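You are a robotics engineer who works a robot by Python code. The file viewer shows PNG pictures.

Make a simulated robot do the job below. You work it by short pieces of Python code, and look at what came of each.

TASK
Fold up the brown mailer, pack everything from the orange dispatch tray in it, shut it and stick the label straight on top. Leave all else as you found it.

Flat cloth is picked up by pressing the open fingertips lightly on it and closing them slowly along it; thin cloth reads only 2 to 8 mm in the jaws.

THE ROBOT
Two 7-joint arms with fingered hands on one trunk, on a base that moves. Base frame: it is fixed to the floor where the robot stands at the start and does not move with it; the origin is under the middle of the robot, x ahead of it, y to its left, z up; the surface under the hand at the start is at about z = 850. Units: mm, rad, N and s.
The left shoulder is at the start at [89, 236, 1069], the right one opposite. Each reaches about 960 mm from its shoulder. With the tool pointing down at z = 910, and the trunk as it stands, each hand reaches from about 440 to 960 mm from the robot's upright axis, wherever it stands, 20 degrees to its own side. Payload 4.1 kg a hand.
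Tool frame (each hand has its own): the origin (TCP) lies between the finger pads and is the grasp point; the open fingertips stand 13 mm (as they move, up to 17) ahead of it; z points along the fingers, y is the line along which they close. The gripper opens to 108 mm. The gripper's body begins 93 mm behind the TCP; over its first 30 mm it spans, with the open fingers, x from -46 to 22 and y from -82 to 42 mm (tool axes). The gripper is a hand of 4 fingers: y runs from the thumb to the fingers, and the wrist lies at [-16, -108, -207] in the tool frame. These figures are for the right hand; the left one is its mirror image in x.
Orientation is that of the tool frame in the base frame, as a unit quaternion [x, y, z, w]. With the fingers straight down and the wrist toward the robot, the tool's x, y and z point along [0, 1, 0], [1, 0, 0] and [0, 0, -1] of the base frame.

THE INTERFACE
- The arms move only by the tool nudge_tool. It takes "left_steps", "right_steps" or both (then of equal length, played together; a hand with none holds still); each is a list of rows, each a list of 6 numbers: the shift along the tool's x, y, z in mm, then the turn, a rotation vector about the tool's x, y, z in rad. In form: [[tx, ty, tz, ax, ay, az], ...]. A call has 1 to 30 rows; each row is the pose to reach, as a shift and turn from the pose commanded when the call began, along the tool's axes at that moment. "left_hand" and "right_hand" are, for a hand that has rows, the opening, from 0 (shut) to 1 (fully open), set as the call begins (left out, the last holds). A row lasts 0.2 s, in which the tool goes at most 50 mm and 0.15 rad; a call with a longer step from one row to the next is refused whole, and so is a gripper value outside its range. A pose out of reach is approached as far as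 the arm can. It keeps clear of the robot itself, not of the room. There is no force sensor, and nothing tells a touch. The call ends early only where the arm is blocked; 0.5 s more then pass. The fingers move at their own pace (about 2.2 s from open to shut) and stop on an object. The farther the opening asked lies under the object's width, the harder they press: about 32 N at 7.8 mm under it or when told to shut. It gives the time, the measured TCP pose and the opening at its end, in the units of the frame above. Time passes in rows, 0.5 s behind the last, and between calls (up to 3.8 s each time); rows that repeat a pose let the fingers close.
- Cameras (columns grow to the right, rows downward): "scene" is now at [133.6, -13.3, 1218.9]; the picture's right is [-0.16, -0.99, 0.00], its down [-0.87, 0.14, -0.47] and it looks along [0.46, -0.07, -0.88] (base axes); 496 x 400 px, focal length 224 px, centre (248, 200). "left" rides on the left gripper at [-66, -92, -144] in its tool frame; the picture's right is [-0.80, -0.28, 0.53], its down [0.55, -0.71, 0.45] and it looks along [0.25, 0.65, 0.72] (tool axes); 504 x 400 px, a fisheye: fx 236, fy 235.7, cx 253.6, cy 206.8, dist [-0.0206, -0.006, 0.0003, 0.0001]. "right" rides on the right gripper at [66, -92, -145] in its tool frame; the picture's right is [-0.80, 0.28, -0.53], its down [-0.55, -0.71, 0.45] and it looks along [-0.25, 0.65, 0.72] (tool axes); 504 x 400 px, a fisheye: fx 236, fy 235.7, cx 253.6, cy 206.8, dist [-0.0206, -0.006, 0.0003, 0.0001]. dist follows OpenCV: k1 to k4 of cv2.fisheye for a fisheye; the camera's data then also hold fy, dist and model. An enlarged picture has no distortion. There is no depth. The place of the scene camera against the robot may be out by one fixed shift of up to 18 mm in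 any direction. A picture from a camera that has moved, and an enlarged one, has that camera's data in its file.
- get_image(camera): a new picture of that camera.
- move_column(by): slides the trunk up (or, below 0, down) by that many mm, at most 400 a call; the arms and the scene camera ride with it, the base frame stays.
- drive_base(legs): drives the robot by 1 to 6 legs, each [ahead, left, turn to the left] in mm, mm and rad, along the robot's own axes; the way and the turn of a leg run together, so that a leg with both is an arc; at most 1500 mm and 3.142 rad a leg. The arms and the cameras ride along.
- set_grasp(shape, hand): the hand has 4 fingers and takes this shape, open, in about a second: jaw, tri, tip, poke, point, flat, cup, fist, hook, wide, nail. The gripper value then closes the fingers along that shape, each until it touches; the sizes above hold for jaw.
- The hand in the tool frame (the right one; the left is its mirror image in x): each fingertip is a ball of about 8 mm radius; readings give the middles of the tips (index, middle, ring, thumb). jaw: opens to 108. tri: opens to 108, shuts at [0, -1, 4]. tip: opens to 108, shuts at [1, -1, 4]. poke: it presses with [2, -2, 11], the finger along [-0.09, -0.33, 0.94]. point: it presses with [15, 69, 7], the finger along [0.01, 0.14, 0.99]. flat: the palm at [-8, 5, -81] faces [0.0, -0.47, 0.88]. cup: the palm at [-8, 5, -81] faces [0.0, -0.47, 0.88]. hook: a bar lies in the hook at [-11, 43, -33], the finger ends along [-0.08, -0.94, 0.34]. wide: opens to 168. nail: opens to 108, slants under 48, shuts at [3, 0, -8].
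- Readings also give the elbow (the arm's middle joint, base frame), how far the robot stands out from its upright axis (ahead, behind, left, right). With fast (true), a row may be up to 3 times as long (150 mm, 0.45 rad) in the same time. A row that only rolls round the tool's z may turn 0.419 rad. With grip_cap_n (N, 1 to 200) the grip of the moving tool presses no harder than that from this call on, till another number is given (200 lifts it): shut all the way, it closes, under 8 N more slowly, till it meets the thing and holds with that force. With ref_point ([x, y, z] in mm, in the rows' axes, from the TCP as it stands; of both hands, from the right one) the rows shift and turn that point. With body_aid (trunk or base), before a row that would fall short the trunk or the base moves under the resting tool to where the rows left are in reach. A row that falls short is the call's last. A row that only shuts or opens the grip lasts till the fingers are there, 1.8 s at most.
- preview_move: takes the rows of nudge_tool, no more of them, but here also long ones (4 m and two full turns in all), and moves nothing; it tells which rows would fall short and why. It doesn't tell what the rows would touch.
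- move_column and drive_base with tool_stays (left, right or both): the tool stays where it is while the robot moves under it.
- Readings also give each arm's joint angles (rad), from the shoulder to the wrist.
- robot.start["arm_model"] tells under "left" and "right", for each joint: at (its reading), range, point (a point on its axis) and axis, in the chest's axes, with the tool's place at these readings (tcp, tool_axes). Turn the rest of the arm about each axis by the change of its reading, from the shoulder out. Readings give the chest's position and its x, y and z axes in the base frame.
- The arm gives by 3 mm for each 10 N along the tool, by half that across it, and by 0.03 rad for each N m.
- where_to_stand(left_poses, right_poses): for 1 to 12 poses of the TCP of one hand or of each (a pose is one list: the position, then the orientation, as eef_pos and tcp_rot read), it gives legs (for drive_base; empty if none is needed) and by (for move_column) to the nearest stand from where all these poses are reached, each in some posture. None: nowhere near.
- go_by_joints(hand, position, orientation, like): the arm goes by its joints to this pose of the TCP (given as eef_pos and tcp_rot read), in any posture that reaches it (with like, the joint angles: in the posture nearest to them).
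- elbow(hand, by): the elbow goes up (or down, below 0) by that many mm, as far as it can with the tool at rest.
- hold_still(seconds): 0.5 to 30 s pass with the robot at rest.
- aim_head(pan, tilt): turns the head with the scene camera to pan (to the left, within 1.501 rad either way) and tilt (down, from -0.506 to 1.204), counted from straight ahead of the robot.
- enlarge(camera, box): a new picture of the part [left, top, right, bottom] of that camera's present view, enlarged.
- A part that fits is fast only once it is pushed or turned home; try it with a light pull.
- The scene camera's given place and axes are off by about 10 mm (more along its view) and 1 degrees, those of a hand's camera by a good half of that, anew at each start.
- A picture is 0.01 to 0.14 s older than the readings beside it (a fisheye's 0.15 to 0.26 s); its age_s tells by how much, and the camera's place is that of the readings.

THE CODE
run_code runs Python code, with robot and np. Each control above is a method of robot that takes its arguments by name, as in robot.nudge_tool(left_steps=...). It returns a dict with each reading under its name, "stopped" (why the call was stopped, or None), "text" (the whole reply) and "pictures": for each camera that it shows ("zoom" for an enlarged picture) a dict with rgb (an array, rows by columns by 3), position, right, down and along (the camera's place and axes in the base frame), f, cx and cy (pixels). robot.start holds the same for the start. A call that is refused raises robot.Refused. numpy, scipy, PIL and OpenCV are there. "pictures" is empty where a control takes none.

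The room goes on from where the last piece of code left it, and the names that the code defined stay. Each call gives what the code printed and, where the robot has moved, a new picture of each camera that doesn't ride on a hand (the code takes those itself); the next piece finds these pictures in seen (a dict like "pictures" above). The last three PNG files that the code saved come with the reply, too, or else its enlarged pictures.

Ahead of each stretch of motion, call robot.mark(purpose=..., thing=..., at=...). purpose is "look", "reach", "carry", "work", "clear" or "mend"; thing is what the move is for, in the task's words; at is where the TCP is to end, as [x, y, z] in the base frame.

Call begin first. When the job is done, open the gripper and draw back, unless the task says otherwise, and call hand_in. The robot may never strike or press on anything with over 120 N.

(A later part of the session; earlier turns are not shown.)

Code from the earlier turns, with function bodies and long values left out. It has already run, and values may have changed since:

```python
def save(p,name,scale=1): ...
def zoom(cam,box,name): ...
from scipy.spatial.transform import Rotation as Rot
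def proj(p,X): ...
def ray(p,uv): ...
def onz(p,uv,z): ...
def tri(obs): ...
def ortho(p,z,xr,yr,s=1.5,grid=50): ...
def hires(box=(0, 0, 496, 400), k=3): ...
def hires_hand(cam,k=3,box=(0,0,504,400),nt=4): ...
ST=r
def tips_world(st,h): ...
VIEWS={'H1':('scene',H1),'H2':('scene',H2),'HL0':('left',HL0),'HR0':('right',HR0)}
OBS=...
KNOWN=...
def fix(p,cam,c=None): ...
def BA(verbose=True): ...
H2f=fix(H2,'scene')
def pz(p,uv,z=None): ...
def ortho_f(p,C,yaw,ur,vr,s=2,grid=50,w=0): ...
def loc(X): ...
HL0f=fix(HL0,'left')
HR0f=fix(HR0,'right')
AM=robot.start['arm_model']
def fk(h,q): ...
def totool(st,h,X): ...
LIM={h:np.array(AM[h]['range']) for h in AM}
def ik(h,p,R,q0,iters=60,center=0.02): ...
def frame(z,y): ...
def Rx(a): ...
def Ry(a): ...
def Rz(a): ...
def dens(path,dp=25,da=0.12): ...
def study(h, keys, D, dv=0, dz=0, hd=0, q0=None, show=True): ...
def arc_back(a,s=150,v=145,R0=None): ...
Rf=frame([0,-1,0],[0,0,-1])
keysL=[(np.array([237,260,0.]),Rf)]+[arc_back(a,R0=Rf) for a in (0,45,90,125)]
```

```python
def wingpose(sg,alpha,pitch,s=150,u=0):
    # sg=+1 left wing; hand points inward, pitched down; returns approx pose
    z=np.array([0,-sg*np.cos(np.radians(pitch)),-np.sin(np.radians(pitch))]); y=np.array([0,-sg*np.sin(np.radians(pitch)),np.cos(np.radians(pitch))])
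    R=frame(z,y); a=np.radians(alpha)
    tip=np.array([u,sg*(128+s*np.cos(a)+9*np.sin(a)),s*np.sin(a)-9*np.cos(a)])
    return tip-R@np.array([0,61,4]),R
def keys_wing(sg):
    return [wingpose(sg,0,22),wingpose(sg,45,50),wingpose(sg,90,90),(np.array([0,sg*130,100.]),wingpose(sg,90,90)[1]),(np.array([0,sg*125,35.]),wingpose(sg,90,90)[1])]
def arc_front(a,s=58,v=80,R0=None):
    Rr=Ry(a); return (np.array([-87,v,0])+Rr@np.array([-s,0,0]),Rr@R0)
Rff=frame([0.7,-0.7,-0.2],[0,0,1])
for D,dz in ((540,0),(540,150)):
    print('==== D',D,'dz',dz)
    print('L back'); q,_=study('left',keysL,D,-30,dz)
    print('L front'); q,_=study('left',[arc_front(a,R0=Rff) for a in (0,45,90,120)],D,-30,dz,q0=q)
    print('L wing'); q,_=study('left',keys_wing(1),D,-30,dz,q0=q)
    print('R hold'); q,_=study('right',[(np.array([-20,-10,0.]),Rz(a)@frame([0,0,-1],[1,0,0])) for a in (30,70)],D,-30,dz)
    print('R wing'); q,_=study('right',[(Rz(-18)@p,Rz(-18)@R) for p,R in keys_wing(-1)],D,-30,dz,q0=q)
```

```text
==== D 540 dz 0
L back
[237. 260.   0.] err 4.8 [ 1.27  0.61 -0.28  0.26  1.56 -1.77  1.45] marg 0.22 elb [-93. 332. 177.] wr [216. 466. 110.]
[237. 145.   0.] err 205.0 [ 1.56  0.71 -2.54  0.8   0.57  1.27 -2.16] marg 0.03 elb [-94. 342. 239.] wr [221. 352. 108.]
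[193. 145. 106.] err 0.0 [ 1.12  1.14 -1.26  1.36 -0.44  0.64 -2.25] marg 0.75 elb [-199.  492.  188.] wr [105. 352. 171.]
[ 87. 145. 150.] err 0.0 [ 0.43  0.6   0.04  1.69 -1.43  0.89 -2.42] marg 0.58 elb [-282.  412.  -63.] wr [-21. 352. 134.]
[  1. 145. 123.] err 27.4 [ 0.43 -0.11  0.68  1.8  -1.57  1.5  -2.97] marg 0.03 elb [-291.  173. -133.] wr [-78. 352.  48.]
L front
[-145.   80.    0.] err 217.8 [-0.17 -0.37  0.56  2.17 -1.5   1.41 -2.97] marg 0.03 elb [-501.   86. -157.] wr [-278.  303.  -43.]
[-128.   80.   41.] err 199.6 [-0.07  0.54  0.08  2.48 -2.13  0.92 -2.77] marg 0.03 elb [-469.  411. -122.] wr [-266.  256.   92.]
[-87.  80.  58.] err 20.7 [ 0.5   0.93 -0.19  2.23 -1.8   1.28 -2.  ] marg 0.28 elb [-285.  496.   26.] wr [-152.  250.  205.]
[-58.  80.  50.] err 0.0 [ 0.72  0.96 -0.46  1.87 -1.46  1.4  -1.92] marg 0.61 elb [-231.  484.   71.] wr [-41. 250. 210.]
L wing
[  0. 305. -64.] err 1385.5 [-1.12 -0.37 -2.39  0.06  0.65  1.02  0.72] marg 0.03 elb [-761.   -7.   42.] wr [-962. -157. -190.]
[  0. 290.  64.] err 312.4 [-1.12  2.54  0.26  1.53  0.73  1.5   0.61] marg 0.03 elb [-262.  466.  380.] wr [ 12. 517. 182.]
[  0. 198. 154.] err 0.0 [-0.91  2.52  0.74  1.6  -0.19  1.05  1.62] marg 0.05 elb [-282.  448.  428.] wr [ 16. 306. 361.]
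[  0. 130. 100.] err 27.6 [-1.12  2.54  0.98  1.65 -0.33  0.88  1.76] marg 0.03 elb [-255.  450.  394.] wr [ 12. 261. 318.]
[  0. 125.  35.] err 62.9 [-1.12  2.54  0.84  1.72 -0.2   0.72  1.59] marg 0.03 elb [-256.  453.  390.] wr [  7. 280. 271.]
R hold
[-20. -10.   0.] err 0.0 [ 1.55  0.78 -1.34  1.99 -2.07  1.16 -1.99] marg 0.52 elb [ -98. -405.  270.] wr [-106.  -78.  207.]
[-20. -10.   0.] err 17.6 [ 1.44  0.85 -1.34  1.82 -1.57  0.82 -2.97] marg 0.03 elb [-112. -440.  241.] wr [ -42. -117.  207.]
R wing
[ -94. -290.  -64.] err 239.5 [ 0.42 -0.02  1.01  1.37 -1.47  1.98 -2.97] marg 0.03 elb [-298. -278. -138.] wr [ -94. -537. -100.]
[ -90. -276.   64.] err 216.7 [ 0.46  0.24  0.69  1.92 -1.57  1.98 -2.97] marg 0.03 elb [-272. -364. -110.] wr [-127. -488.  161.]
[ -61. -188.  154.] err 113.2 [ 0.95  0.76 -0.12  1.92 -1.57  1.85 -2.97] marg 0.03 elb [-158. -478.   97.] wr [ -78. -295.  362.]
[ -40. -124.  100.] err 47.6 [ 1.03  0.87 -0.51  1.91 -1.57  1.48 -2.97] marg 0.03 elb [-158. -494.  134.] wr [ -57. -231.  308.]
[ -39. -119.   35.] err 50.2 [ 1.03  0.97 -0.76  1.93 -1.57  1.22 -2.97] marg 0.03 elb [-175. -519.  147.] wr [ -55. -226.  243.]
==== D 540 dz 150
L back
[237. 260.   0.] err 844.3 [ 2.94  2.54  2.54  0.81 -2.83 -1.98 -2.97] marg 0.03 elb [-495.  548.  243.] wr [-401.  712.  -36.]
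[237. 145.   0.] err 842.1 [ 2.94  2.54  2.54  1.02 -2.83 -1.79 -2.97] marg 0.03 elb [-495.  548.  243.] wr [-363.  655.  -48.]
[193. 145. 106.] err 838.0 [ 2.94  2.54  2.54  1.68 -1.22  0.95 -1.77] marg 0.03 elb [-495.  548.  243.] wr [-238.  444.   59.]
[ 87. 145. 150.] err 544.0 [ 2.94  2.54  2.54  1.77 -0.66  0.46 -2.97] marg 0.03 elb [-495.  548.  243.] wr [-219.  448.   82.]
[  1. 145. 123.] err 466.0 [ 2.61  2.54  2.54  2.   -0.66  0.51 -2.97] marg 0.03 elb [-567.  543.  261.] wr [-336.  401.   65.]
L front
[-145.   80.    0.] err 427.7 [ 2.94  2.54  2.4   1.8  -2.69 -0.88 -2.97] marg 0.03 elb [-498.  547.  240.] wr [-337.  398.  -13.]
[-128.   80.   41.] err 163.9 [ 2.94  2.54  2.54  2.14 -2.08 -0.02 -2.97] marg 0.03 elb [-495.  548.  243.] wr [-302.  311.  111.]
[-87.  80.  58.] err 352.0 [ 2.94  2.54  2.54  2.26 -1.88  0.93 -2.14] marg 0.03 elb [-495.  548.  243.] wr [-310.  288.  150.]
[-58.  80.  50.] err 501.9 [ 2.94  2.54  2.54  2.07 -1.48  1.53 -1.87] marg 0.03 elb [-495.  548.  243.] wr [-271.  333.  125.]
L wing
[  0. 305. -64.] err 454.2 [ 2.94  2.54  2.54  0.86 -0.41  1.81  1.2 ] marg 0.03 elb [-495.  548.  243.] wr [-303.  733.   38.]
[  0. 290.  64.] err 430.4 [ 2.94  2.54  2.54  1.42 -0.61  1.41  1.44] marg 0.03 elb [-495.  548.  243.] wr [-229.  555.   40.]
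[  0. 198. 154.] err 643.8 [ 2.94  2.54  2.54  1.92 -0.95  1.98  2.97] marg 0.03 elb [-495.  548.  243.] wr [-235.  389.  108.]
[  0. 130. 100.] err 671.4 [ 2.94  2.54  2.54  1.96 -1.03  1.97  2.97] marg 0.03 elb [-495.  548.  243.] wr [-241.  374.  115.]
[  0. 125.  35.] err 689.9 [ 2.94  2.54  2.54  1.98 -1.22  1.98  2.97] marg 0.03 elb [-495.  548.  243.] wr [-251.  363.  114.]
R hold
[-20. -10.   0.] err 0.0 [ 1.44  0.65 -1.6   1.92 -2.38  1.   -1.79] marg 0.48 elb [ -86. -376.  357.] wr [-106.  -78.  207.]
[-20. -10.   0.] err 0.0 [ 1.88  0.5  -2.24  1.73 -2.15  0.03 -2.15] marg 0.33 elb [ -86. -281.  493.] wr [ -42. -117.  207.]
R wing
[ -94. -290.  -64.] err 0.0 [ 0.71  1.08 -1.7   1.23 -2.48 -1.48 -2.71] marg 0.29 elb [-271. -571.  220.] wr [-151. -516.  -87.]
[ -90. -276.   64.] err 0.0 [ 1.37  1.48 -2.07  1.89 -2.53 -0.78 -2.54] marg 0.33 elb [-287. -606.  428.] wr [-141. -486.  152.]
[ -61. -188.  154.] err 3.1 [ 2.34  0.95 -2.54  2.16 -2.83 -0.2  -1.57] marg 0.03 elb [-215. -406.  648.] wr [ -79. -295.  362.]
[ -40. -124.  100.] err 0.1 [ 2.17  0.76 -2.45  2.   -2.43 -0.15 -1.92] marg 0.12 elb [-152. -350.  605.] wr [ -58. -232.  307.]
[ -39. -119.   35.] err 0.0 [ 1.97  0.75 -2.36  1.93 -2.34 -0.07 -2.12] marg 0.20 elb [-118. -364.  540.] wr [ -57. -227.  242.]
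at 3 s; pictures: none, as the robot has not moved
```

```python
def rodr(a,t):
    K=np.array([[0,-a[2],a[1]],[a[2],0,-a[0]],[-a[1],a[0],0]]); return np.eye(3)+np.sin(t)*K+(1-np.cos(t))*K@K
_M={h:dict(P=np.array(AM[h]['point']),A=np.array([np.array(a)/np.linalg.norm(a) for a in AM[h]['axis']]),q=np.array(AM[h]['at'])) for h in AM}
for h in AM:
    T=np.array(AM[h]['tool_axes']).T; U,_,Vt=np.linalg.svd(T); _M[h]['T']=U@Vt; _M[h]['tcp']=np.array(AM[h]['tcp']); _M[h]['wt']=_M[h]['T'].T@(_M[h]['P'][5]-_M[h]['tcp'])
def fk(h,q):
    m=_M[h]; R=np.eye(3); t=np.zeros(3); pts=np.zeros((7,3)); axs=np.zeros((7,3))
    for i in range(7):
        p=m['P'][i]; a=m['A'][i]; pts[i]=R@p+t; axs[i]=R@a
        Ri=rodr(a,q[i]-m['q'][i]); t=R@(p-Ri@p)+t; R=R@Ri
    return R@m['tcp']+t, R@m['T'], pts, axs
def wrap(a): return (a+np.pi)%(2*np.pi)-np.pi
def postures(h,p,R,q3s=np.arange(-2.2,0.3,0.3)):
    W=p+R@_M[h]['wt']; out=[]
    for q3 in q3s:
        q=np.array([0.8,0.8,q3,1.6,0,0,0.]); ok=False
        for it in range(30):
            _,_,pts,axs=fk(h,q); e=W-pts[5]
            if np.linalg.norm(e)<0.2: ok=True; break
            J=np.cross(axs[[0,1,3]],pts[5]-pts[[0,1,3]]).T
            dq=J.T@np.linalg.solve(J@J.T+100*np.eye(3),e); dq*=min(1,0.5/np.abs(dq).max()); q[[0,1,3]]+=dq; q[3]=max(q[3],0.3)
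        if not ok: continue
        q[4:]=0; _,R0,pts,axs=fk(h,q)
        a5,a6=axs[4],axs[5]; B=np.stack([np.cross(a6,a5),a6,a5],1); U,_,Vt=np.linalg.svd(B); B=U@Vt
        e=Rot.from_matrix(B.T@R@R0.T@B).as_euler('ZYZ'); s7=np.sign(axs[6]@a5)
        for ee in (e,[e[0]+np.pi,-e[1],e[2]+np.pi]):
            qq=q.copy(); qq[4:]=wrap(np.array(ee)*[1,1,s7]); m=np.minimum(qq-LIM[h][:,0],LIM[h][:,1]-qq).min()
            out.append((qq,m,pts[3].copy()))
    return out
print(fk('right',np.zeros(7))[3][4:].round(2))
def enum(h,keys,D,dv,dz,hd=0,q3s=(-1.8,-1.3,-0.8,-0.3)):
    Rc=Rz(hd); c=np.array([-D,dv,205+dz])
    for p,R in keys:
        o=postures(h,Rc.T@(p-c),Rc.T@R,q3s); print(np.round(p),'wr',(p+R@_M[h]['wt']).round())
        for a,b in zip(o[::2],o[1::2]): print('    ',a[0].round(1),'%.2f'%a[1],b[0][4:].round(1),'%.2f'%b[1],'elb',(Rc@a[2]+c).round())
enum('right',[(Rz(-18)@p,Rz(-18)@R) for p,R in keys_wing(-1)],520,-20,100)
enum('left',keys_wing(1),520,-20,100)
enum('left',[arc_front(a,R0=Rff) for a in (0,45,90,120)],520,-20,100)
```

```text
[[ 0. -0. -1.]
 [-0. -1.  0.]
 [ 0. -0. -1.]]
[ -94. -290.  -64.] wr [-151. -516.  -87.]
     [ 0.6  1.3 -1.8  1.6  0.6  1.5  0.2] 0.55 [-2.5 -1.5 -3. ] 0.02 elb [-308. -601.  200.]
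     [ 0.3  1.2 -1.3  1.6  0.4  1.3  0.4] 0.70 [-2.7 -1.3 -2.8] 0.12 elb [-368. -603.  156.]
     [ 0.   1.  -0.8  1.5  0.1  1.2  0.6] 0.81 [-3.1 -1.2 -2.5] -0.22 elb [-429. -579.   94.]
     [-0.1  0.7 -0.3  1.5 -0.5  1.2  1.1] 0.79 [ 2.7 -1.2 -2.1] 0.19 elb [-474. -502.    9.]
[ -90. -276.   64.] wr [-141. -486.  152.]
     [ 1.   1.7 -1.8  2.1  0.5  0.7  0.5] 0.38 [-2.7 -0.7 -2.7] 0.19 elb [-361. -629.  365.]
     [ 0.5  1.7 -1.3  2.1  0.3  0.7  0.6] 0.39 [-2.8 -0.7 -2.5] 0.05 elb [-382. -636.  335.]
     [ 0.1  1.6 -0.8  2.1  0.1  0.6  0.9] 0.40 [-3.1 -0.6 -2.2] -0.23 elb [-410. -640.  286.]
     [-0.1  1.2 -0.3  2.1 -0.7  0.7  1.6] 0.42 [ 2.4 -0.7 -1.5] 0.41 elb [-453. -615.  161.]
[ -61. -188.  154.] wr [ -79. -296.  361.]
     [ 1.6  1.5 -1.8  2.3 -1.3  0.5  2.8] 0.15 [ 1.8 -0.5 -0.3] 0.21 elb [-255. -576.  433.]
     [ 1.2  1.4 -1.3  2.3 -1.5  0.7  3. ] 0.03 [ 1.7 -0.7 -0.2] 0.22 elb [-249. -588.  364.]
     [ 0.9  1.2 -0.8  2.3 -1.6  1.   3.1] -0.05 [ 1.5 -1.  -0.1] 0.23 elb [-236. -580.  264.]
     [ 0.6  0.7 -0.3  2.3 -1.8  1.7  3.1] -0.09 [ 1.3 -1.7 -0.1] 0.24 elb [-202. -473.  100.]
[ -40. -124.  100.] wr [ -58. -232.  307.]
     [ 1.6  1.2 -1.8  2.2 -1.7  0.5 -3.1] -0.06 [ 1.4 -0.5  0.1] 0.27 elb [-180. -532.  401.]
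     [ 1.2  1.2 -1.3  2.2 -1.8  0.8 -3.1] -0.06 [ 1.4 -0.8  0.1] 0.28 elb [-183. -546.  304.]
     [ 0.8  0.9 -0.8  2.2 -1.9  1.2 -3.1] -0.10 [ 1.3 -1.2  0. ] 0.29 elb [-188. -513.  172.]
     [ 0.6  0.3 -0.3  2.2 -2.1  1.9  3. ] -0.01 [ 1.  -1.9 -0.1] 0.14 elb [-201. -346.   23.]
[ -39. -119.   35.] wr [ -57. -227.  242.]
     [ 1.4  1.2 -1.8  2.2 -2.   0.4 -2.9] 0.10 [ 1.2 -0.4  0.2] 0.31 elb [-165. -527.  354.]
     [ 1.   1.1 -1.3  2.2 -2.   0.7 -3. ] -0.03 [ 1.2 -0.7  0.1] 0.31 elb [-185. -539.  251.]
     [ 0.7  0.8 -0.8  2.2 -2.   1.2  3.1] -0.11 [ 1.1 -1.2 -0. ] 0.32 elb [-213. -498.  115.]
     [ 0.4  0.2 -0.3  2.2 -2.3  1.9  2.8] 0.15 [ 0.9 -1.9 -0.3] 0.15 elb [-251. -318.  -19.]
[  0. 305. -64.] wr [ 16. 537. -87.]
     [ 0.8  1.  -1.8  0.8  0.5  1.9  0.6] 0.10 [-2.6 -1.9 -2.5] 0.10 elb [-225.  491.  146.]
     [ 0.6  0.9 -1.3  0.8  0.2  1.8  0.8] 0.20 [-3.  -1.8 -2.4] -0.11 elb [-256.  488.  107.]
     [ 0.4  0.8 -0.8  0.8 -0.2  1.8  1. ] 0.24 [ 2.9 -1.8 -2.2] -0.08 elb [-278.  464.   63.]
     [ 0.4  0.6 -0.3  0.8 -0.6  1.8  1.2] 0.19 [ 2.5 -1.8 -1.9] 0.19 elb [-281.  421.   25.]
[  0. 290.  64.] wr [ 16. 506. 153.]
     [ 1.1  1.4 -1.8  1.5  0.2  1.2  0.8] 0.77 [-3.  -1.2 -2.3] -0.12 elb [-267.  562.  329.]
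     [ 0.8  1.4 -1.3  1.5 -0.1  1.2  1. ] 0.82 [ 3.1 -1.2 -2.1] -0.21 elb [-292.  571.  276.]
     [ 0.5  1.3 -0.8  1.5 -0.4  1.2  1.3] 0.80 [ 2.8 -1.2 -1.8] 0.09 elb [-313.  565.  204.]
     [ 0.3  1.  -0.3  1.5 -0.8  1.4  1.7] 0.65 [ 2.3 -1.4 -1.5] 0.53 elb [-318.  518.  103.]
[  0. 198. 154.] wr [ 16. 306. 361.]
     [ 1.6  1.4 -1.8  1.9 -0.8  0.8  2. ] 0.56 [ 2.4 -0.8 -1.2] 0.49 elb [-232.  526.  426.]
     [ 1.2  1.4 -1.3  1.9 -1.   0.9  2.2] 0.57 [ 2.1 -0.9 -0.9] 0.57 elb [-229.  539.  356.]
     [ 0.9  1.2 -0.8  1.9 -1.3  1.2  2.4] 0.58 [ 1.9 -1.2 -0.8] 0.58 elb [-218.  529.  262.]
     [ 0.7  0.8 -0.3  1.9 -1.6  1.7  2.6] 0.34 [ 1.6 -1.7 -0.6] 0.34 elb [-188.  447.  132.]
[  0. 130. 100.] wr [ 16. 238. 307.]
     [ 1.5  1.2 -1.8  2.  -0.9  0.6  2.2] 0.53 [ 2.2 -0.6 -1. ] 0.53 elb [-182.  496.  400.]
     [ 1.2  1.2 -1.3  2.  -1.2  0.8  2.4] 0.53 [ 1.9 -0.8 -0.7] 0.53 elb [-186.  509.  311.]
     [ 0.9  1.  -0.8  2.  -1.5  1.2  2.6] 0.44 [ 1.6 -1.2 -0.6] 0.55 elb [-187.  485.  197.]
     [ 0.7  0.5 -0.3  2.  -1.8  1.8  2.6] 0.25 [ 1.3 -1.8 -0.5] 0.25 elb [-183.  365.   65.]
[  0. 125.  35.] wr [ 16. 233. 242.]
     [ 1.4  1.2 -1.8  2.  -1.   0.5  2.2] 0.55 [ 2.1 -0.5 -1. ] 0.55 elb [-168.  491.  360.]
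     [ 1.1  1.1 -1.3  2.  -1.4  0.8  2.4] 0.56 [ 1.8 -0.8 -0.7] 0.56 elb [-185.  504.  267.]
     [ 0.7  0.9 -0.8  1.9 -1.6  1.2  2.5] 0.48 [ 1.5 -1.2 -0.6] 0.57 elb [-202.  474.  149.]
     [ 0.5  0.4 -0.3  1.9 -1.9  1.7  2.5] 0.26 [ 1.2 -1.7 -0.6] 0.26 elb [-217.  345.   24.]
[-145.   80.    0.] wr [-292.  250.  -65.]
     [ 0.4  1.1 -1.8  2.1  1.1  1.3 -0.8] 0.37 [-2.1 -1.3  2.4] 0.37 elb [-330.  532.  117.]
     [ 0.   1.  -1.3  2.1  0.9  1.  -0.6] 0.37 [-2.3 -1.   2.5] 0.37 elb [-436.  524.   72.]
     [-0.3  0.7 -0.8  2.1  0.3  0.6 -0.1] 0.39 [-2.8 -0.6  3. ] -0.01 elb [-555.  448.   13.]
     [-0.5  0.1 -0.3  2.1 -0.9  0.7  1.1] 0.40 [ 2.2 -0.7 -2.1] 0.40 elb [-629.  239.  -39.]
[-128.   80.   41.] wr [-278.  250.   99.]
     [ 0.6  1.3 -1.8  2.6  1.9  1.  -0.7] -0.08 [-1.2 -1.   2.4] -0.08 elb [-311.  567.  212.]
     [ 0.2  1.2 -1.3  2.6  2.1  0.7 -1. ] -0.07 [-1.1 -0.7  2.2] -0.07 elb [-389.  566.  150.]
     [-0.2  0.9 -0.8  2.6  2.6  0.5 -1.7] -0.05 [-0.5 -0.5  1.5] -0.05 elb [-492.  508.   54.]
     [-0.4  0.1 -0.3  2.6 -2.5  0.9  3.1] -0.14 [ 0.7 -0.9 -0. ] -0.04 elb [-577.  249.  -58.]
[-87.  80.  58.] wr [-152.  250.  205.]
     [ 1.2  1.4 -1.8  2.5 -3.1  0.4 -0.7] -0.25 [ 0.  -0.4  2.4] 0.04 elb [-246.  551.  328.]
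     [ 0.8  1.3 -1.3  2.5 -2.7  0.6 -1.2] 0.05 [ 0.4 -0.6  1.9] 0.05 elb [-277.  561.  250.]
     [ 0.4  1.1 -0.8  2.4 -2.4  0.8 -1.6] 0.07 [ 0.7 -0.8  1.5] 0.07 elb [-317.  536.  131.]
     [ 0.2  0.4 -0.3  2.4 -2.4  1.5 -2.1] 0.08 [ 0.8 -1.5  1. ] 0.08 elb [-358.  360.  -40.]
[-58.  80.  50.] wr [-41. 250. 210.]
     [ 1.3  1.3 -1.8  2.1 -1.3  0.4 -2. ] 0.39 [ 1.8 -0.4  1.1] 0.39 elb [-199.  519.  341.]
     [ 0.9  1.2 -1.3  2.1 -1.6  0.7 -1.8] 0.39 [ 1.6 -0.7  1.3] 0.39 elb [-223.  531.  254.]
     [ 0.6  1.  -0.8  2.1 -1.7  1.  -1.8] 0.40 [ 1.4 -1.   1.4] 0.40 elb [-251.  504.  137.]
     [ 0.4  0.4 -0.3  2.1 -2.   1.7 -1.9] 0.34 [ 1.2 -1.7  1.3] 0.34 elb [-275.  365.   -5.]
at 3 s; pictures: none, as the robot has not moved
```

```python
robot.mark(purpose='look',thing='free floor to the left',at=[582.7,162.9,965.7])
r=robot.aim_head(pan=1.45,tilt=0.55)
PLft=robot.get_image(camera='scene')['pictures']['scene']; save(PLft,'s.png',2)
```

```text
at 5 s; pictures: scene, s.png
```

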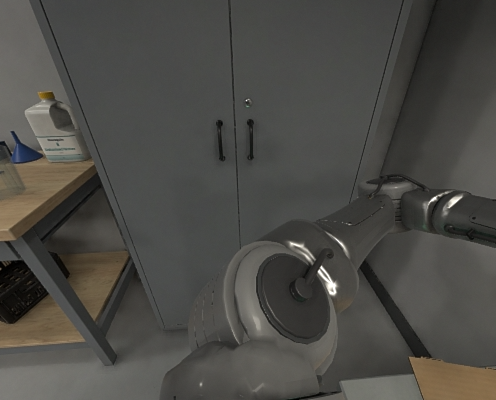

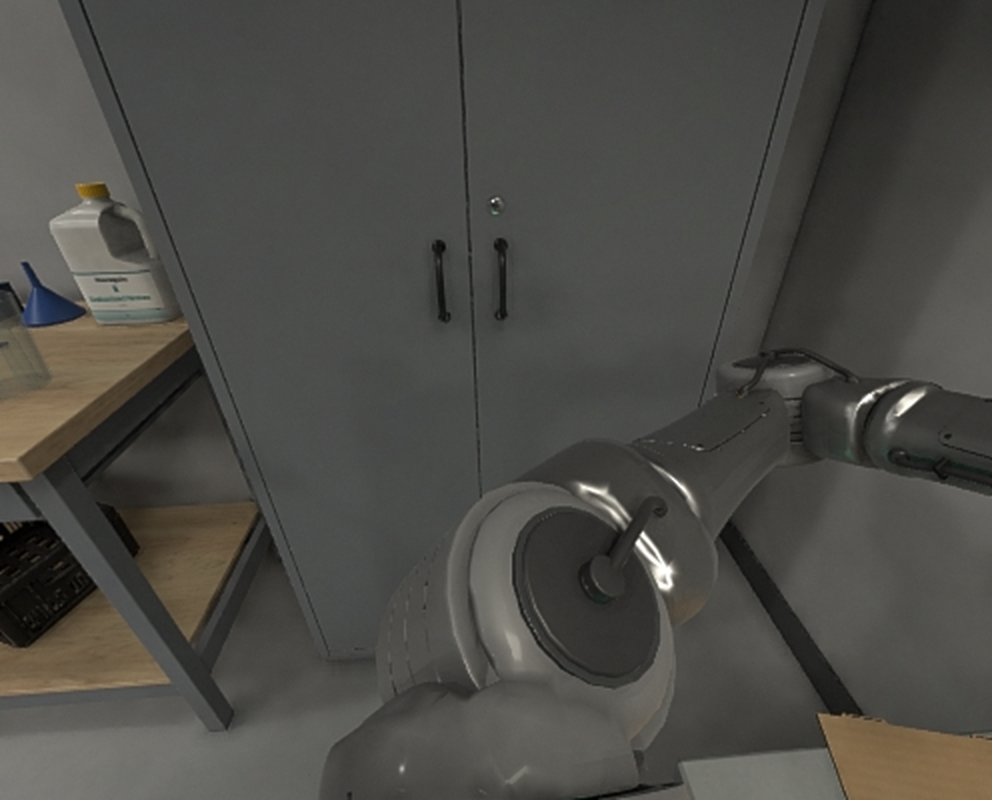

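```python
Pf=fix(PLft,'scene')
print('cab foot',onz(Pf,(165,330),0).round(),'bench leg',onz(Pf,(112,365),0).round())
def ony(p,uv,y): d=ray(p,uv); return p['position']+d*(y-p['position'][1])/d[1]
for y in (800,830): print('handles',[ony(Pf,uv,y).round() for uv in [(219,122),(222,159),(250,122),(251,158)]])
L=onz(Pf,(112,365),0)
for z in (700,750,800,850,900): print(z,'bench corner',onz(Pf,(11,230),z).round(),'back',onz(Pf,(94,163),z).round())
```

```text
cab foot [-325.  844.    0.] bench leg [-552.  701.    0.]
handles [array([  64.,  800., 1111.]), array([ 64., 800., 997.]), array([ 155.,  800., 1108.]), array([157., 800., 995.])]
handles [array([  64.,  830., 1105.]), array([ 64., 830., 985.]), array([ 159.,  830., 1101.]), array([161., 830., 983.])]
700 bench corner [-798.  921.  700.] back [-792. 1618.  700.]
750 bench corner [-720.  850.  750.] back [-715. 1485.  750.]
800 bench corner [-643.  778.  800.] back [-638. 1352.  800.]
850 bench corner [-565.  707.  850.] back [-561. 1218.  850.]
900 bench corner [-488.  636.  900.] back [-484. 1085.  900.]
at 5 s; pictures: none, as the robot has not moved
```

```python
robot.mark(purpose='reach',thing='brown mailer',at=[250,-150,1122])
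r=robot.aim_head(pan=-0.4,tilt=0.75)
r=robot.drive_base(legs=[[-247,104,-0.04]]); print(r['stopped'],r['robot x, y, heading'])
r=robot.move_column(by=100); ST=r
print(r['text'])
H3=hires((0,0,496,400),4); save(H3,'h3.png')
```

```text
None [-246.4, 107.8, -0.036]
t: 11.3
left_eef_pos: [344.1, 250.7, 1065.8]
left_tcp_rot: [0.72, 0.694, 0.0, -0.001]
left_opening: 107.6
left_shape: jaw
left_fingertips: [[-8.6, 61.3, 3.4], [9.5, 61.6, 4.9], [28.0, 62.4, -0.7], [6.7, -60.7, 2.0]]
left_joint angles: [1.11, 0.925, -0.696, 2.321, 1.004, -1.869, 1.335]
left_elbow: [160.4, 561.6, 1109.6]
right_eef_pos: [248.2, -159.8, 1121.5]
right_tcp_rot: [0.72, 0.694, -0.001, -0.001]
right_opening: 107.7
right_shape: jaw
right_fingertips: [[8.9, 61.1, 3.3], [-10.1, 62.5, 4.3], [-27.9, 62.6, -0.6], [-7.1, -61.6, 2.0]]
right_joint angles: [1.173, 1.337, -0.496, 2.135, -1.765, 1.7, -2.152]
right_elbow: [24.8, -459.4, 1206.7]
trunk travel left (down, up): [-664.0, 276.0]
robot x, y, heading: [-246.3, 107.8, -0.036]
stands out: [666.0, 289.0, 549.0, 638.0]
chest position: [-241.9, 109.6, 1154.6]
chest axes: [[0.9993, -0.0382, -0.0041], [0.0382, 0.9993, 0.0005], [0.0041, -0.0007, 1.0]]
head pan, tilt: [-0.398, 0.75]
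at 11 s; pictures: scene, h3.png
```

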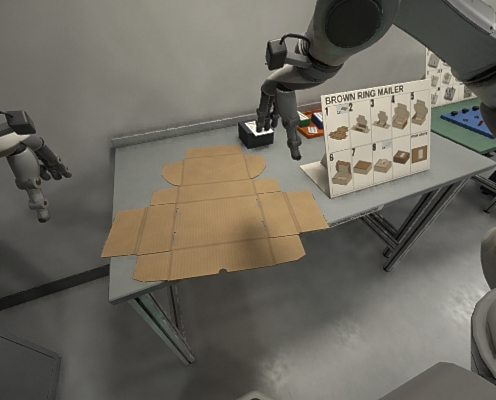

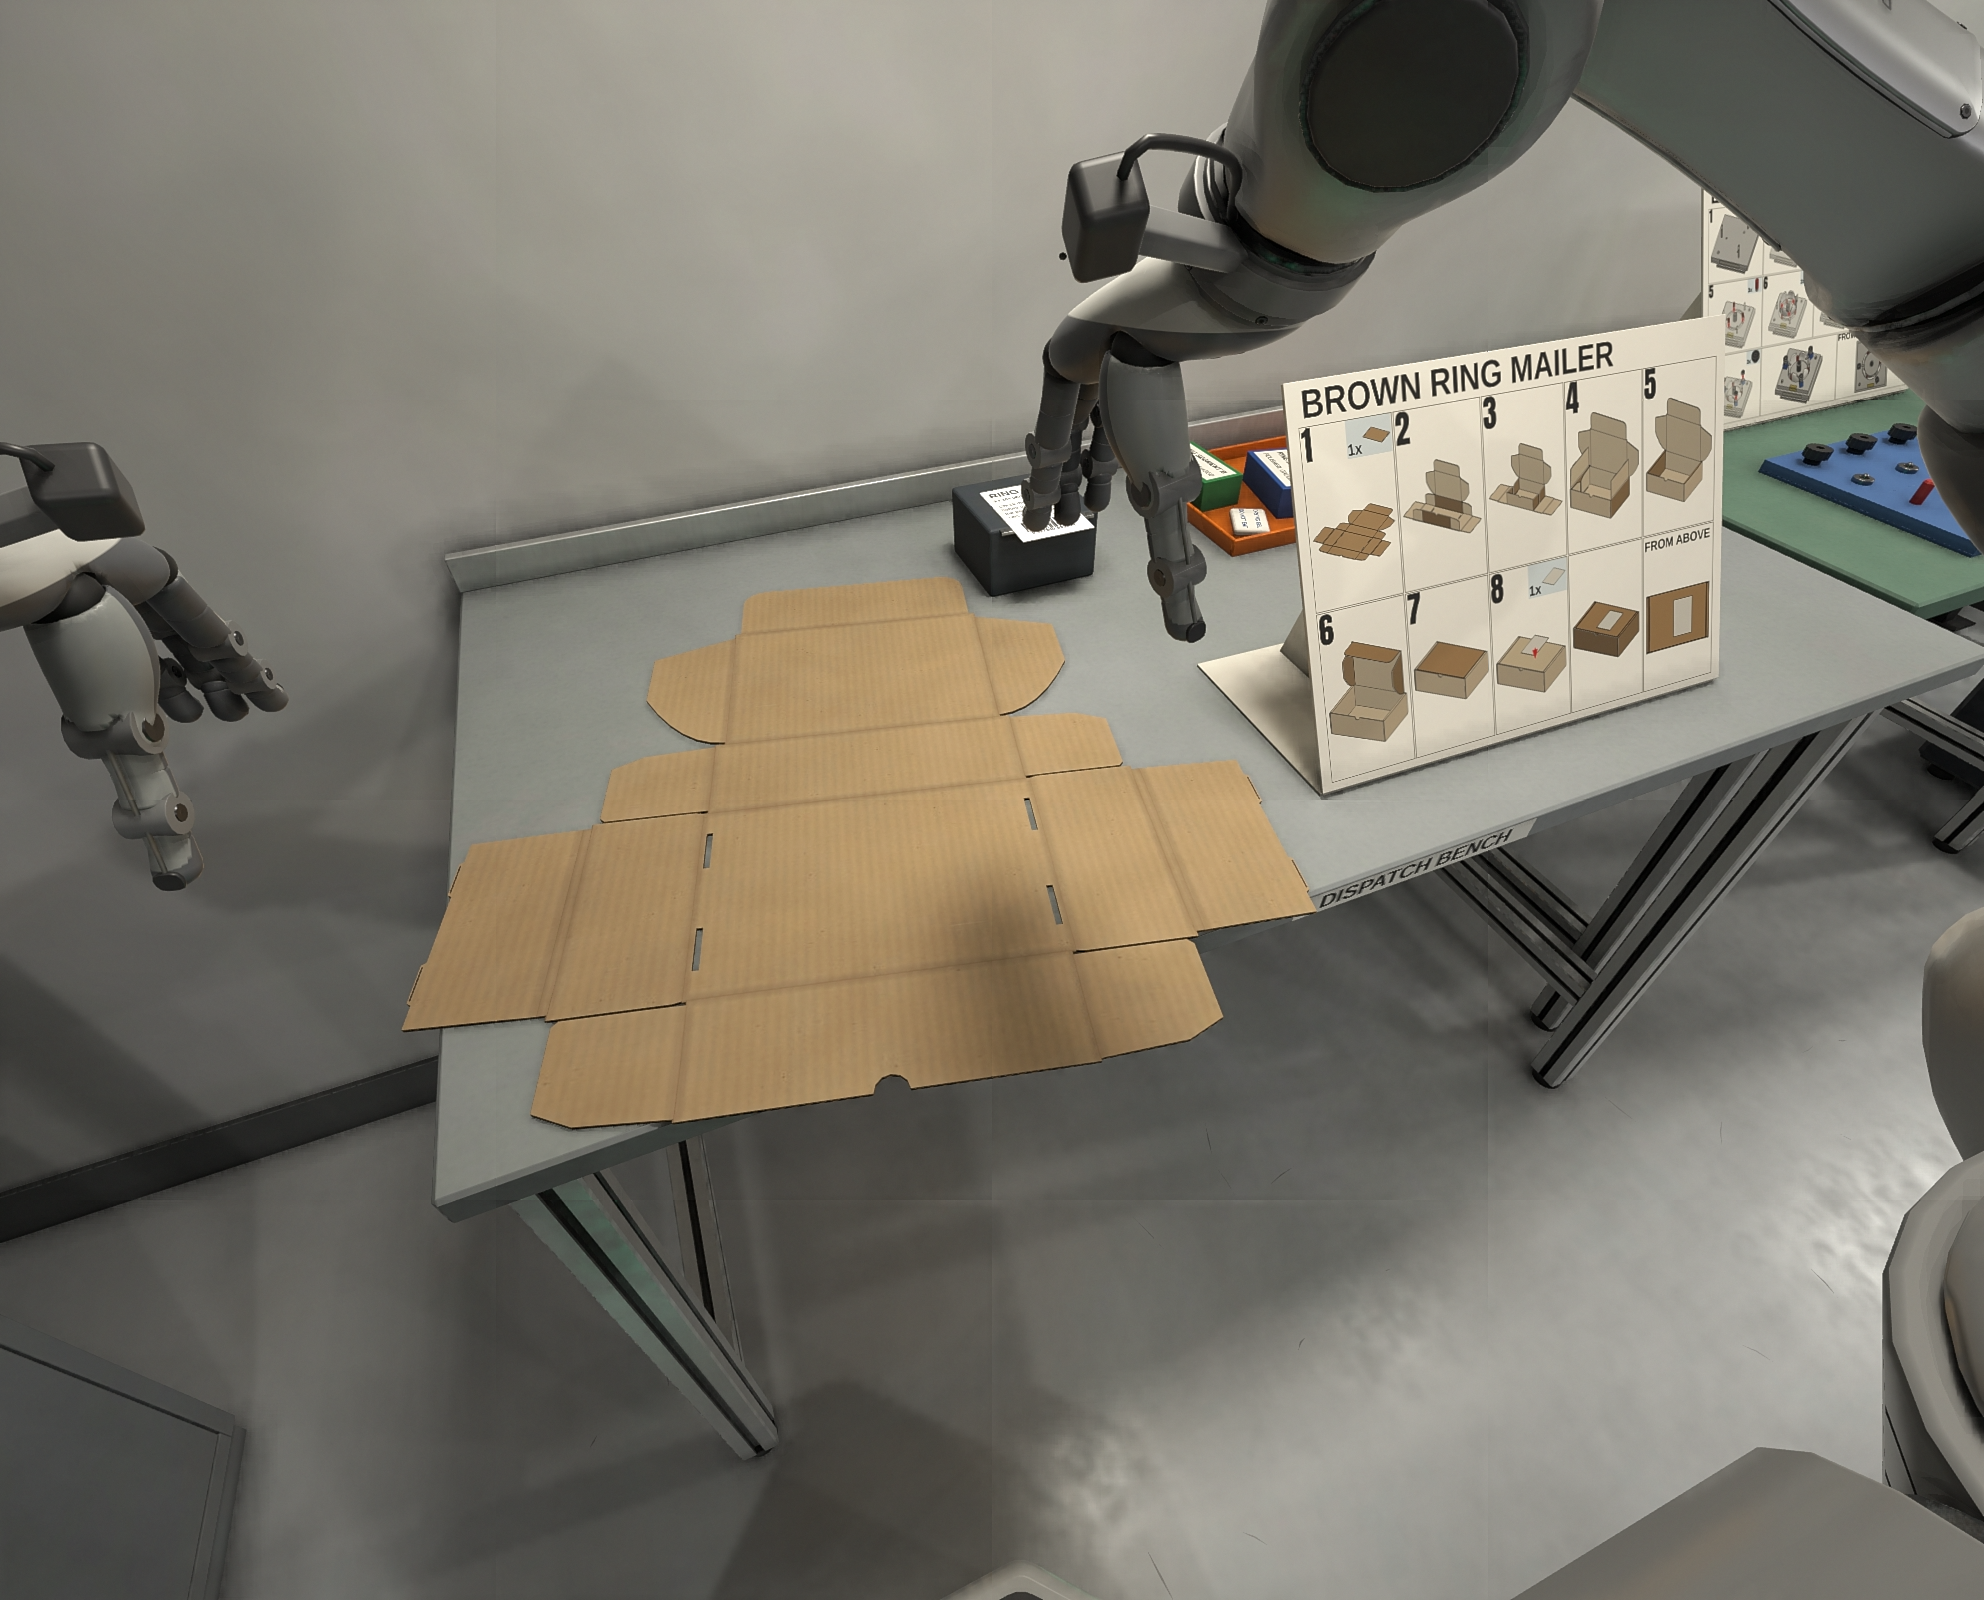

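```python
Hc=hires((315,75,435,205),6); save(Hc,'card.png',1.6)
HL1=hires_hand('left'); HR1=hires_hand('right'); save(HL1,'hl.png'); save(HR1,'hr.png')
```

```text
at 11 s; pictures: card.png, hl.png, hr.png
```

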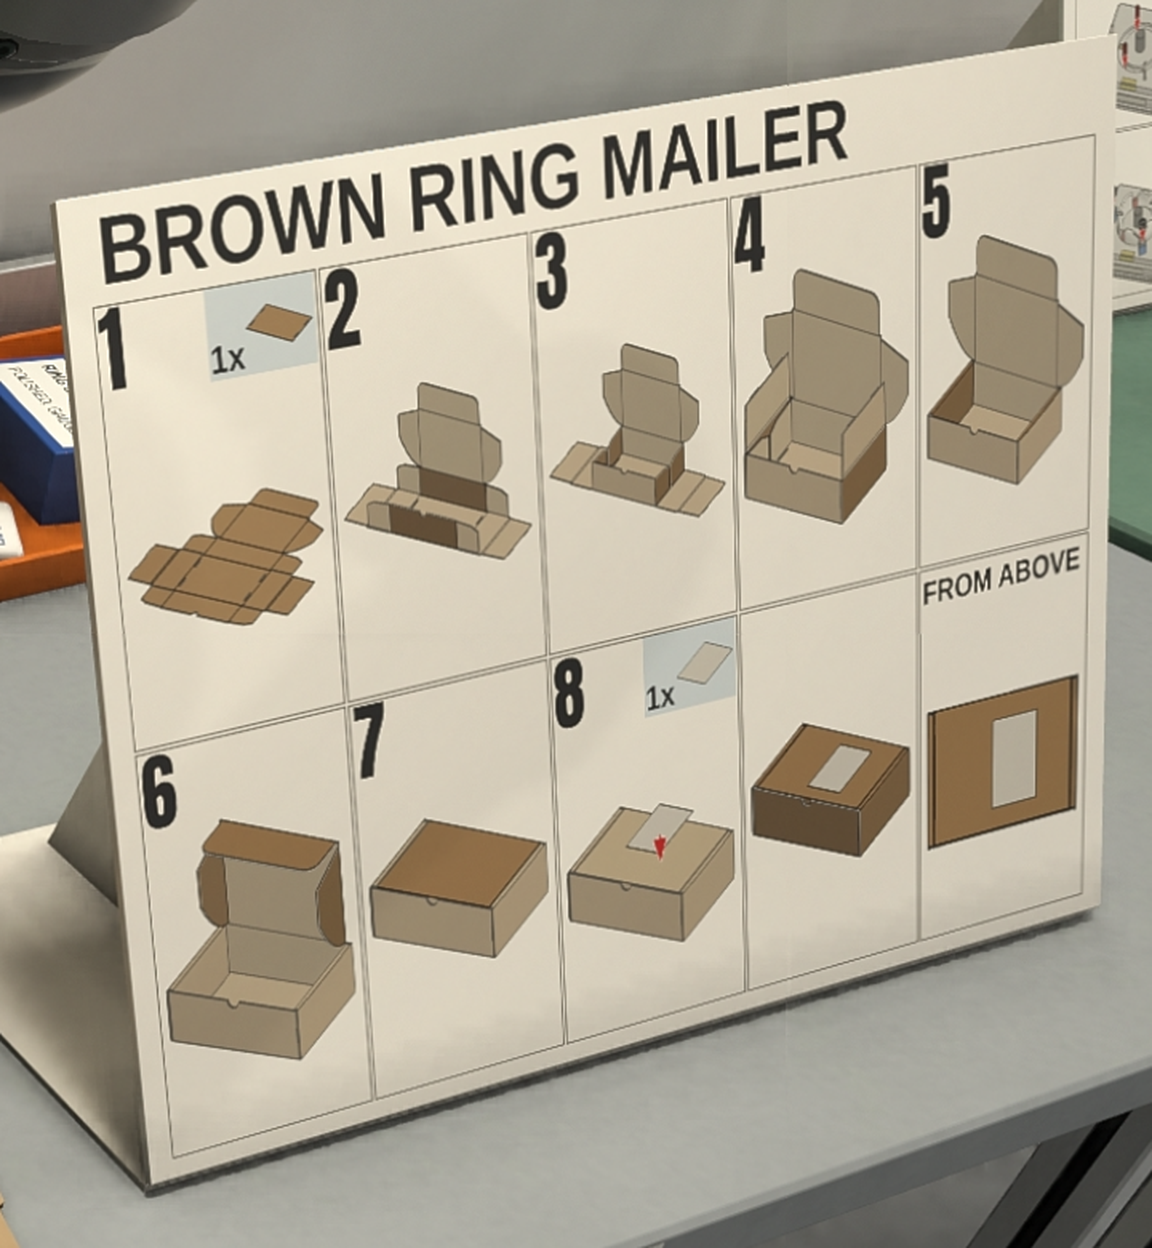

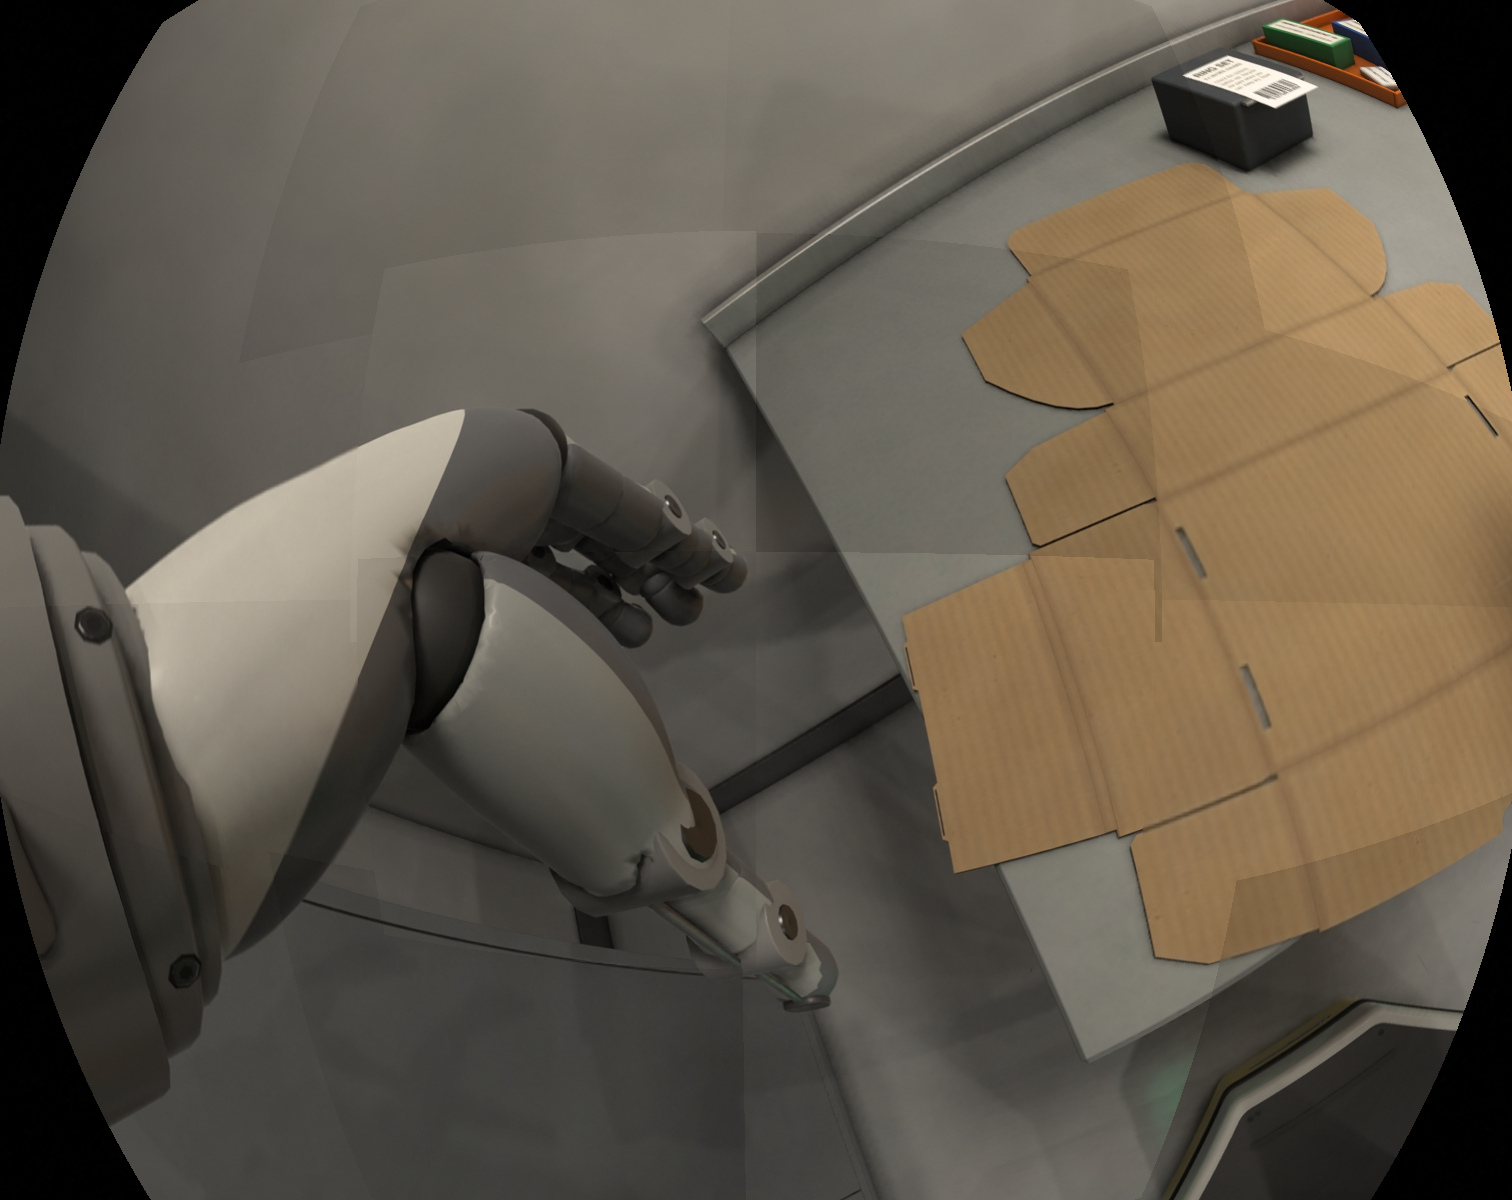

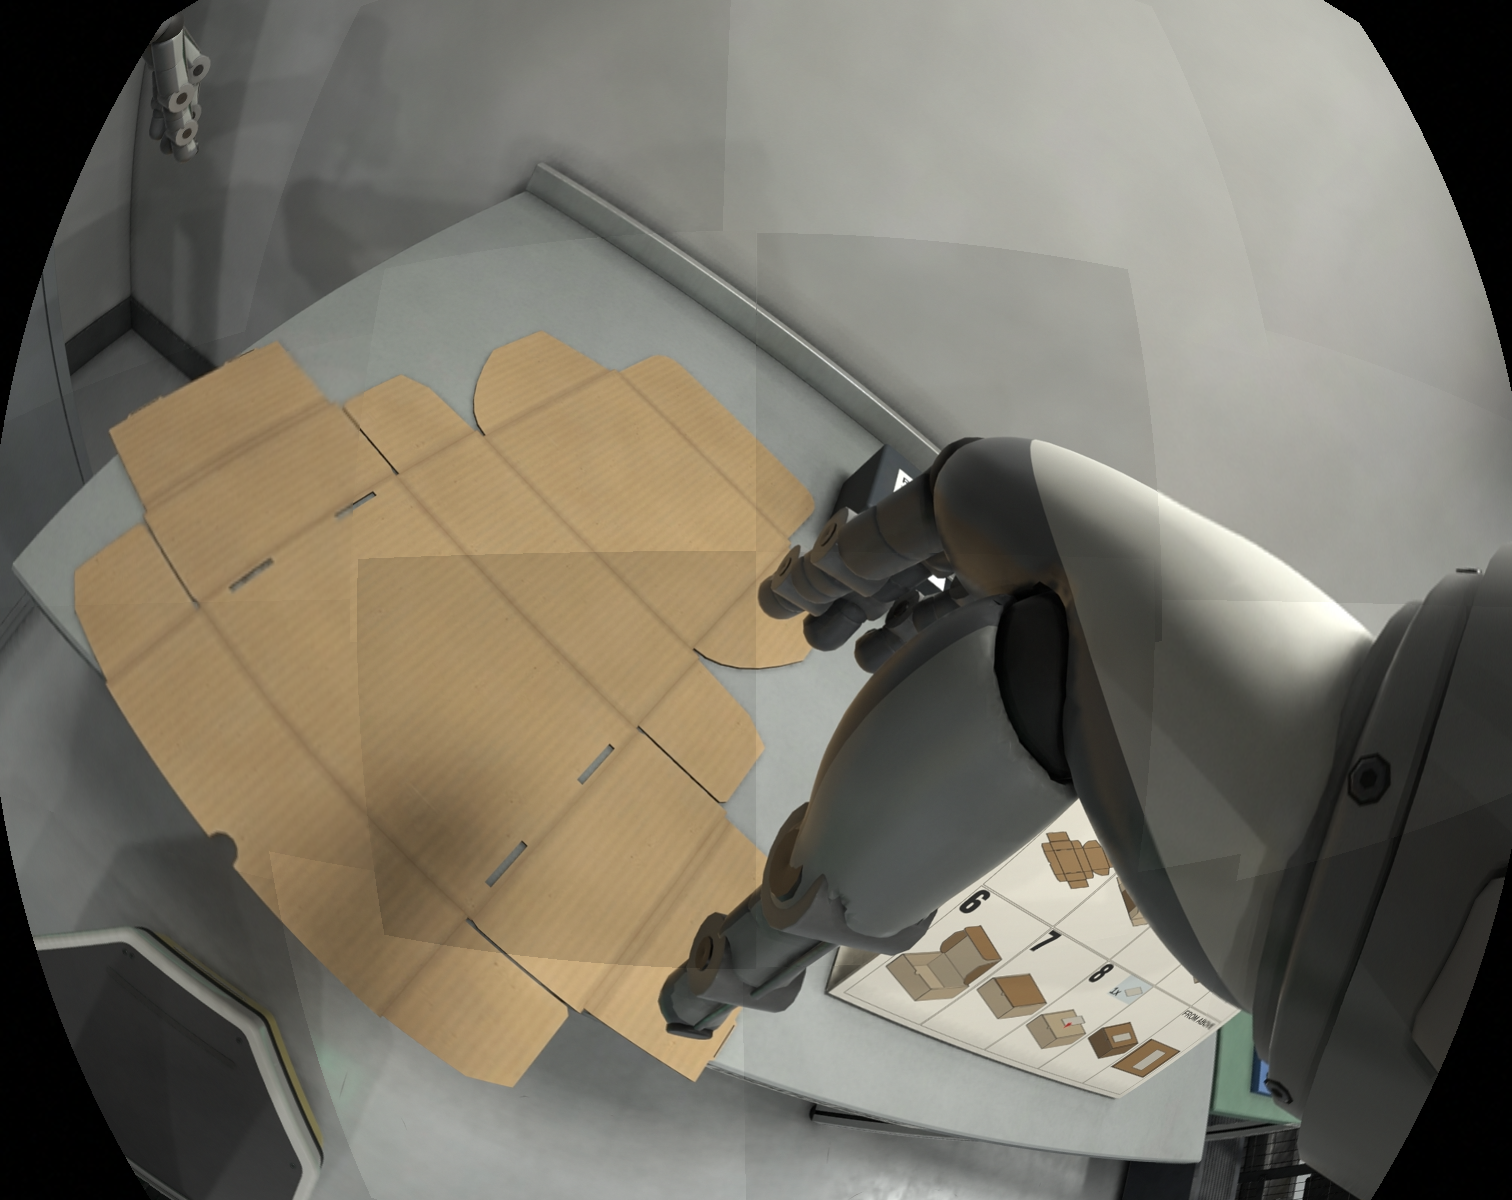

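```python
VIEWS.update(H3=('scene',H3),HL1=('left',HL1),HR1=('right',HR1))
def add(n,flag=1,**k):
    OBS.setdefault(n,(flag,{}))[1].update(k)
add('A',H3=(654,660),HL1=(962,339),HR1=(543,331)); add('B',H3=(647,700),HL1=(986,381))
add('C',H3=(1052,624)); add('D',H3=(1065,660)); add('F',H3=(737,634),HL1=(1027,279),HR1=(619,370))
add('G',H3=(611,769),HL1=(1005,479),HR1=(403,375)); add('H',H3=(1105,718),HR1=(765,747))
add('I',H3=(472,844),HL1=(903,618),HR1=(277,340)); add('J',H3=(594,825),HL1=(1029,553))
add('K',H3=(708,851),HL1=(1191,552),HR1=(356,505)); add('L',H3=(1031,814),HL1=(1481,416),HR1=(596,764))
add('M',H3=(1054,904),HR1=(506,864)); add('N',H3=(1316,912),HR1=(696,1082)); add('O',H3=(1236,760))
add('Q',H3=(1198,665)); add('R',H3=(1234,555)); add('S',H3=(462,592),HL1=(727,346),HR1=(526,191)); add('T',H3=(446,557),HL1=(703,321),HR1=(540,164))
add('U',H3=(1019,543),HL1=(1275,109)); add('V',H3=(991,596),HL1=(1246,170))
add('slotLF',H2=(738.5,965),H3=(697,949),HL1=(1256,696),HR1=(251,575))
add('innerLF',H2=(333,970),H3=(402,1030),HL1=(955,873),HR1=(109,432))
add('earFL',H2=(437,1177),H3=(530,1114),HL1=(1154,957))
add('earFR',H2=(1567,1414),H3=(1223,1016),HR1=(513,1087))
add('tableFL',0,H2=(279,1275),H3=(436,1203),HL1=(1088,1060),HR1=(13,565))
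add('cardBL',0,H2=(1845,988),H1=(1166,505),H3=(1323,797),HR1=(828,992))
add('cardBR',0,H3=(1719,679),HR1=(1117,1098))
add('labelNR',0,H2=(1539,384),H1=(737,190),H3=(1095,529),HL1=(1318,88))
add('labelFL',0,H2=(1354,292),H3=(981,492),HL1=(1184,76))
tl=tips_world(ST,'left'); tr=tips_world(ST,'right')
KNOWN+=[(tl[0],'H3',(269,692)),(tl[1],'H3',(226,700)),(tl[2],'H3',(181,702)),(tl[3],'H3',(177,866)),(tr[0],'H3',(1036,516)),(tr[1],'H3',(1066,511)),(tr[2],'H3',(1098,499)),(tr[3],'H3',(1184,622))]
PT,ZB=BA()
```

```text
{'scene': array([ 2.341,  1.874,  7.871, -0.005, -0.013,  0.004,  1.235, -3.643, -4.346]), 'left': array([ 2.809,  1.822, -3.2  , -0.012, -0.008,  0.003,  0.   ,  0.   ,  0.   ]), 'right': array([ 1.785, -2.293, -0.59 ,  0.003, -0.   , -0.007,  0.   ,  0.   ,  0.   ])} zblank 853.6046756866067 cost 42.866102898596665
A [685.   53.4 853.5]
B [625.7  70.4 853.5]
C [ 580.8 -312.5  853.6]
D [ 521.5 -295.8  853.5]
E [ 631.5 -250.8  853.6]
F [696.8 -26.7 853.6]
G [541.4 111.9 853.6]
H [ 428.4 -285.7  853.7]
I [499.1 218.9 853.7]
J [482.2 133.5 853.6]
K [417.5  59.  853.6]
L [ 350.4 -175.   853.6]
M [ 262.1 -149.3  853.6]
N [ 180.1 -310.   853.6]
O [ 335.  -353.9  853.6]
P [ 365.  -273.   853.7]
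Q [ 462.  -402.8  853. ]
R [ 618.7 -554.4  851.8]
S [902.2 215.3 853.1]
T [906.2 215.7 892.1]
U [ 621.2 -299.7  924.6]
V [ 654.1 -280.   853.7]
slotLF [329.4  84.2 853.7]
innerLF [344.8 263.4 853.6]
earFL [251.6 195.1 853.5]
earFR [ 137.5 -202.4  853.6]
tableFL [222.7 246.5 849.6]
cardBL [ 272.7 -393.8  849. ]
cardBR [ 243.3 -816.5  849.5]
labelNR [ 616.9 -375.8  925.5]
labelFL [ 730.9 -303.9  928. ]
[('A', 'HL1', array([-0.4, -3.6])), ('F', 'HR1', array([-3.1, -0.4])), ('H', 'H2', array([-1.7,  2.9])), ('P', 'HR0', array([-0.2, -3.4])), ('T', 'H2', array([-0.3,  2.8])), ('U', 'H3', array([ 3.9, -1. ])), ('V', 'H1', array([-3.5, -0. ])), ('tip', 'H2', array([ 2.6, -2.9])), ('tip', 'H3', array([-1.5,  2.6])), ('tip', 'H3', array([1.3, 4.3]))]
at 11 s; pictures: none, as the robot has not moved
```

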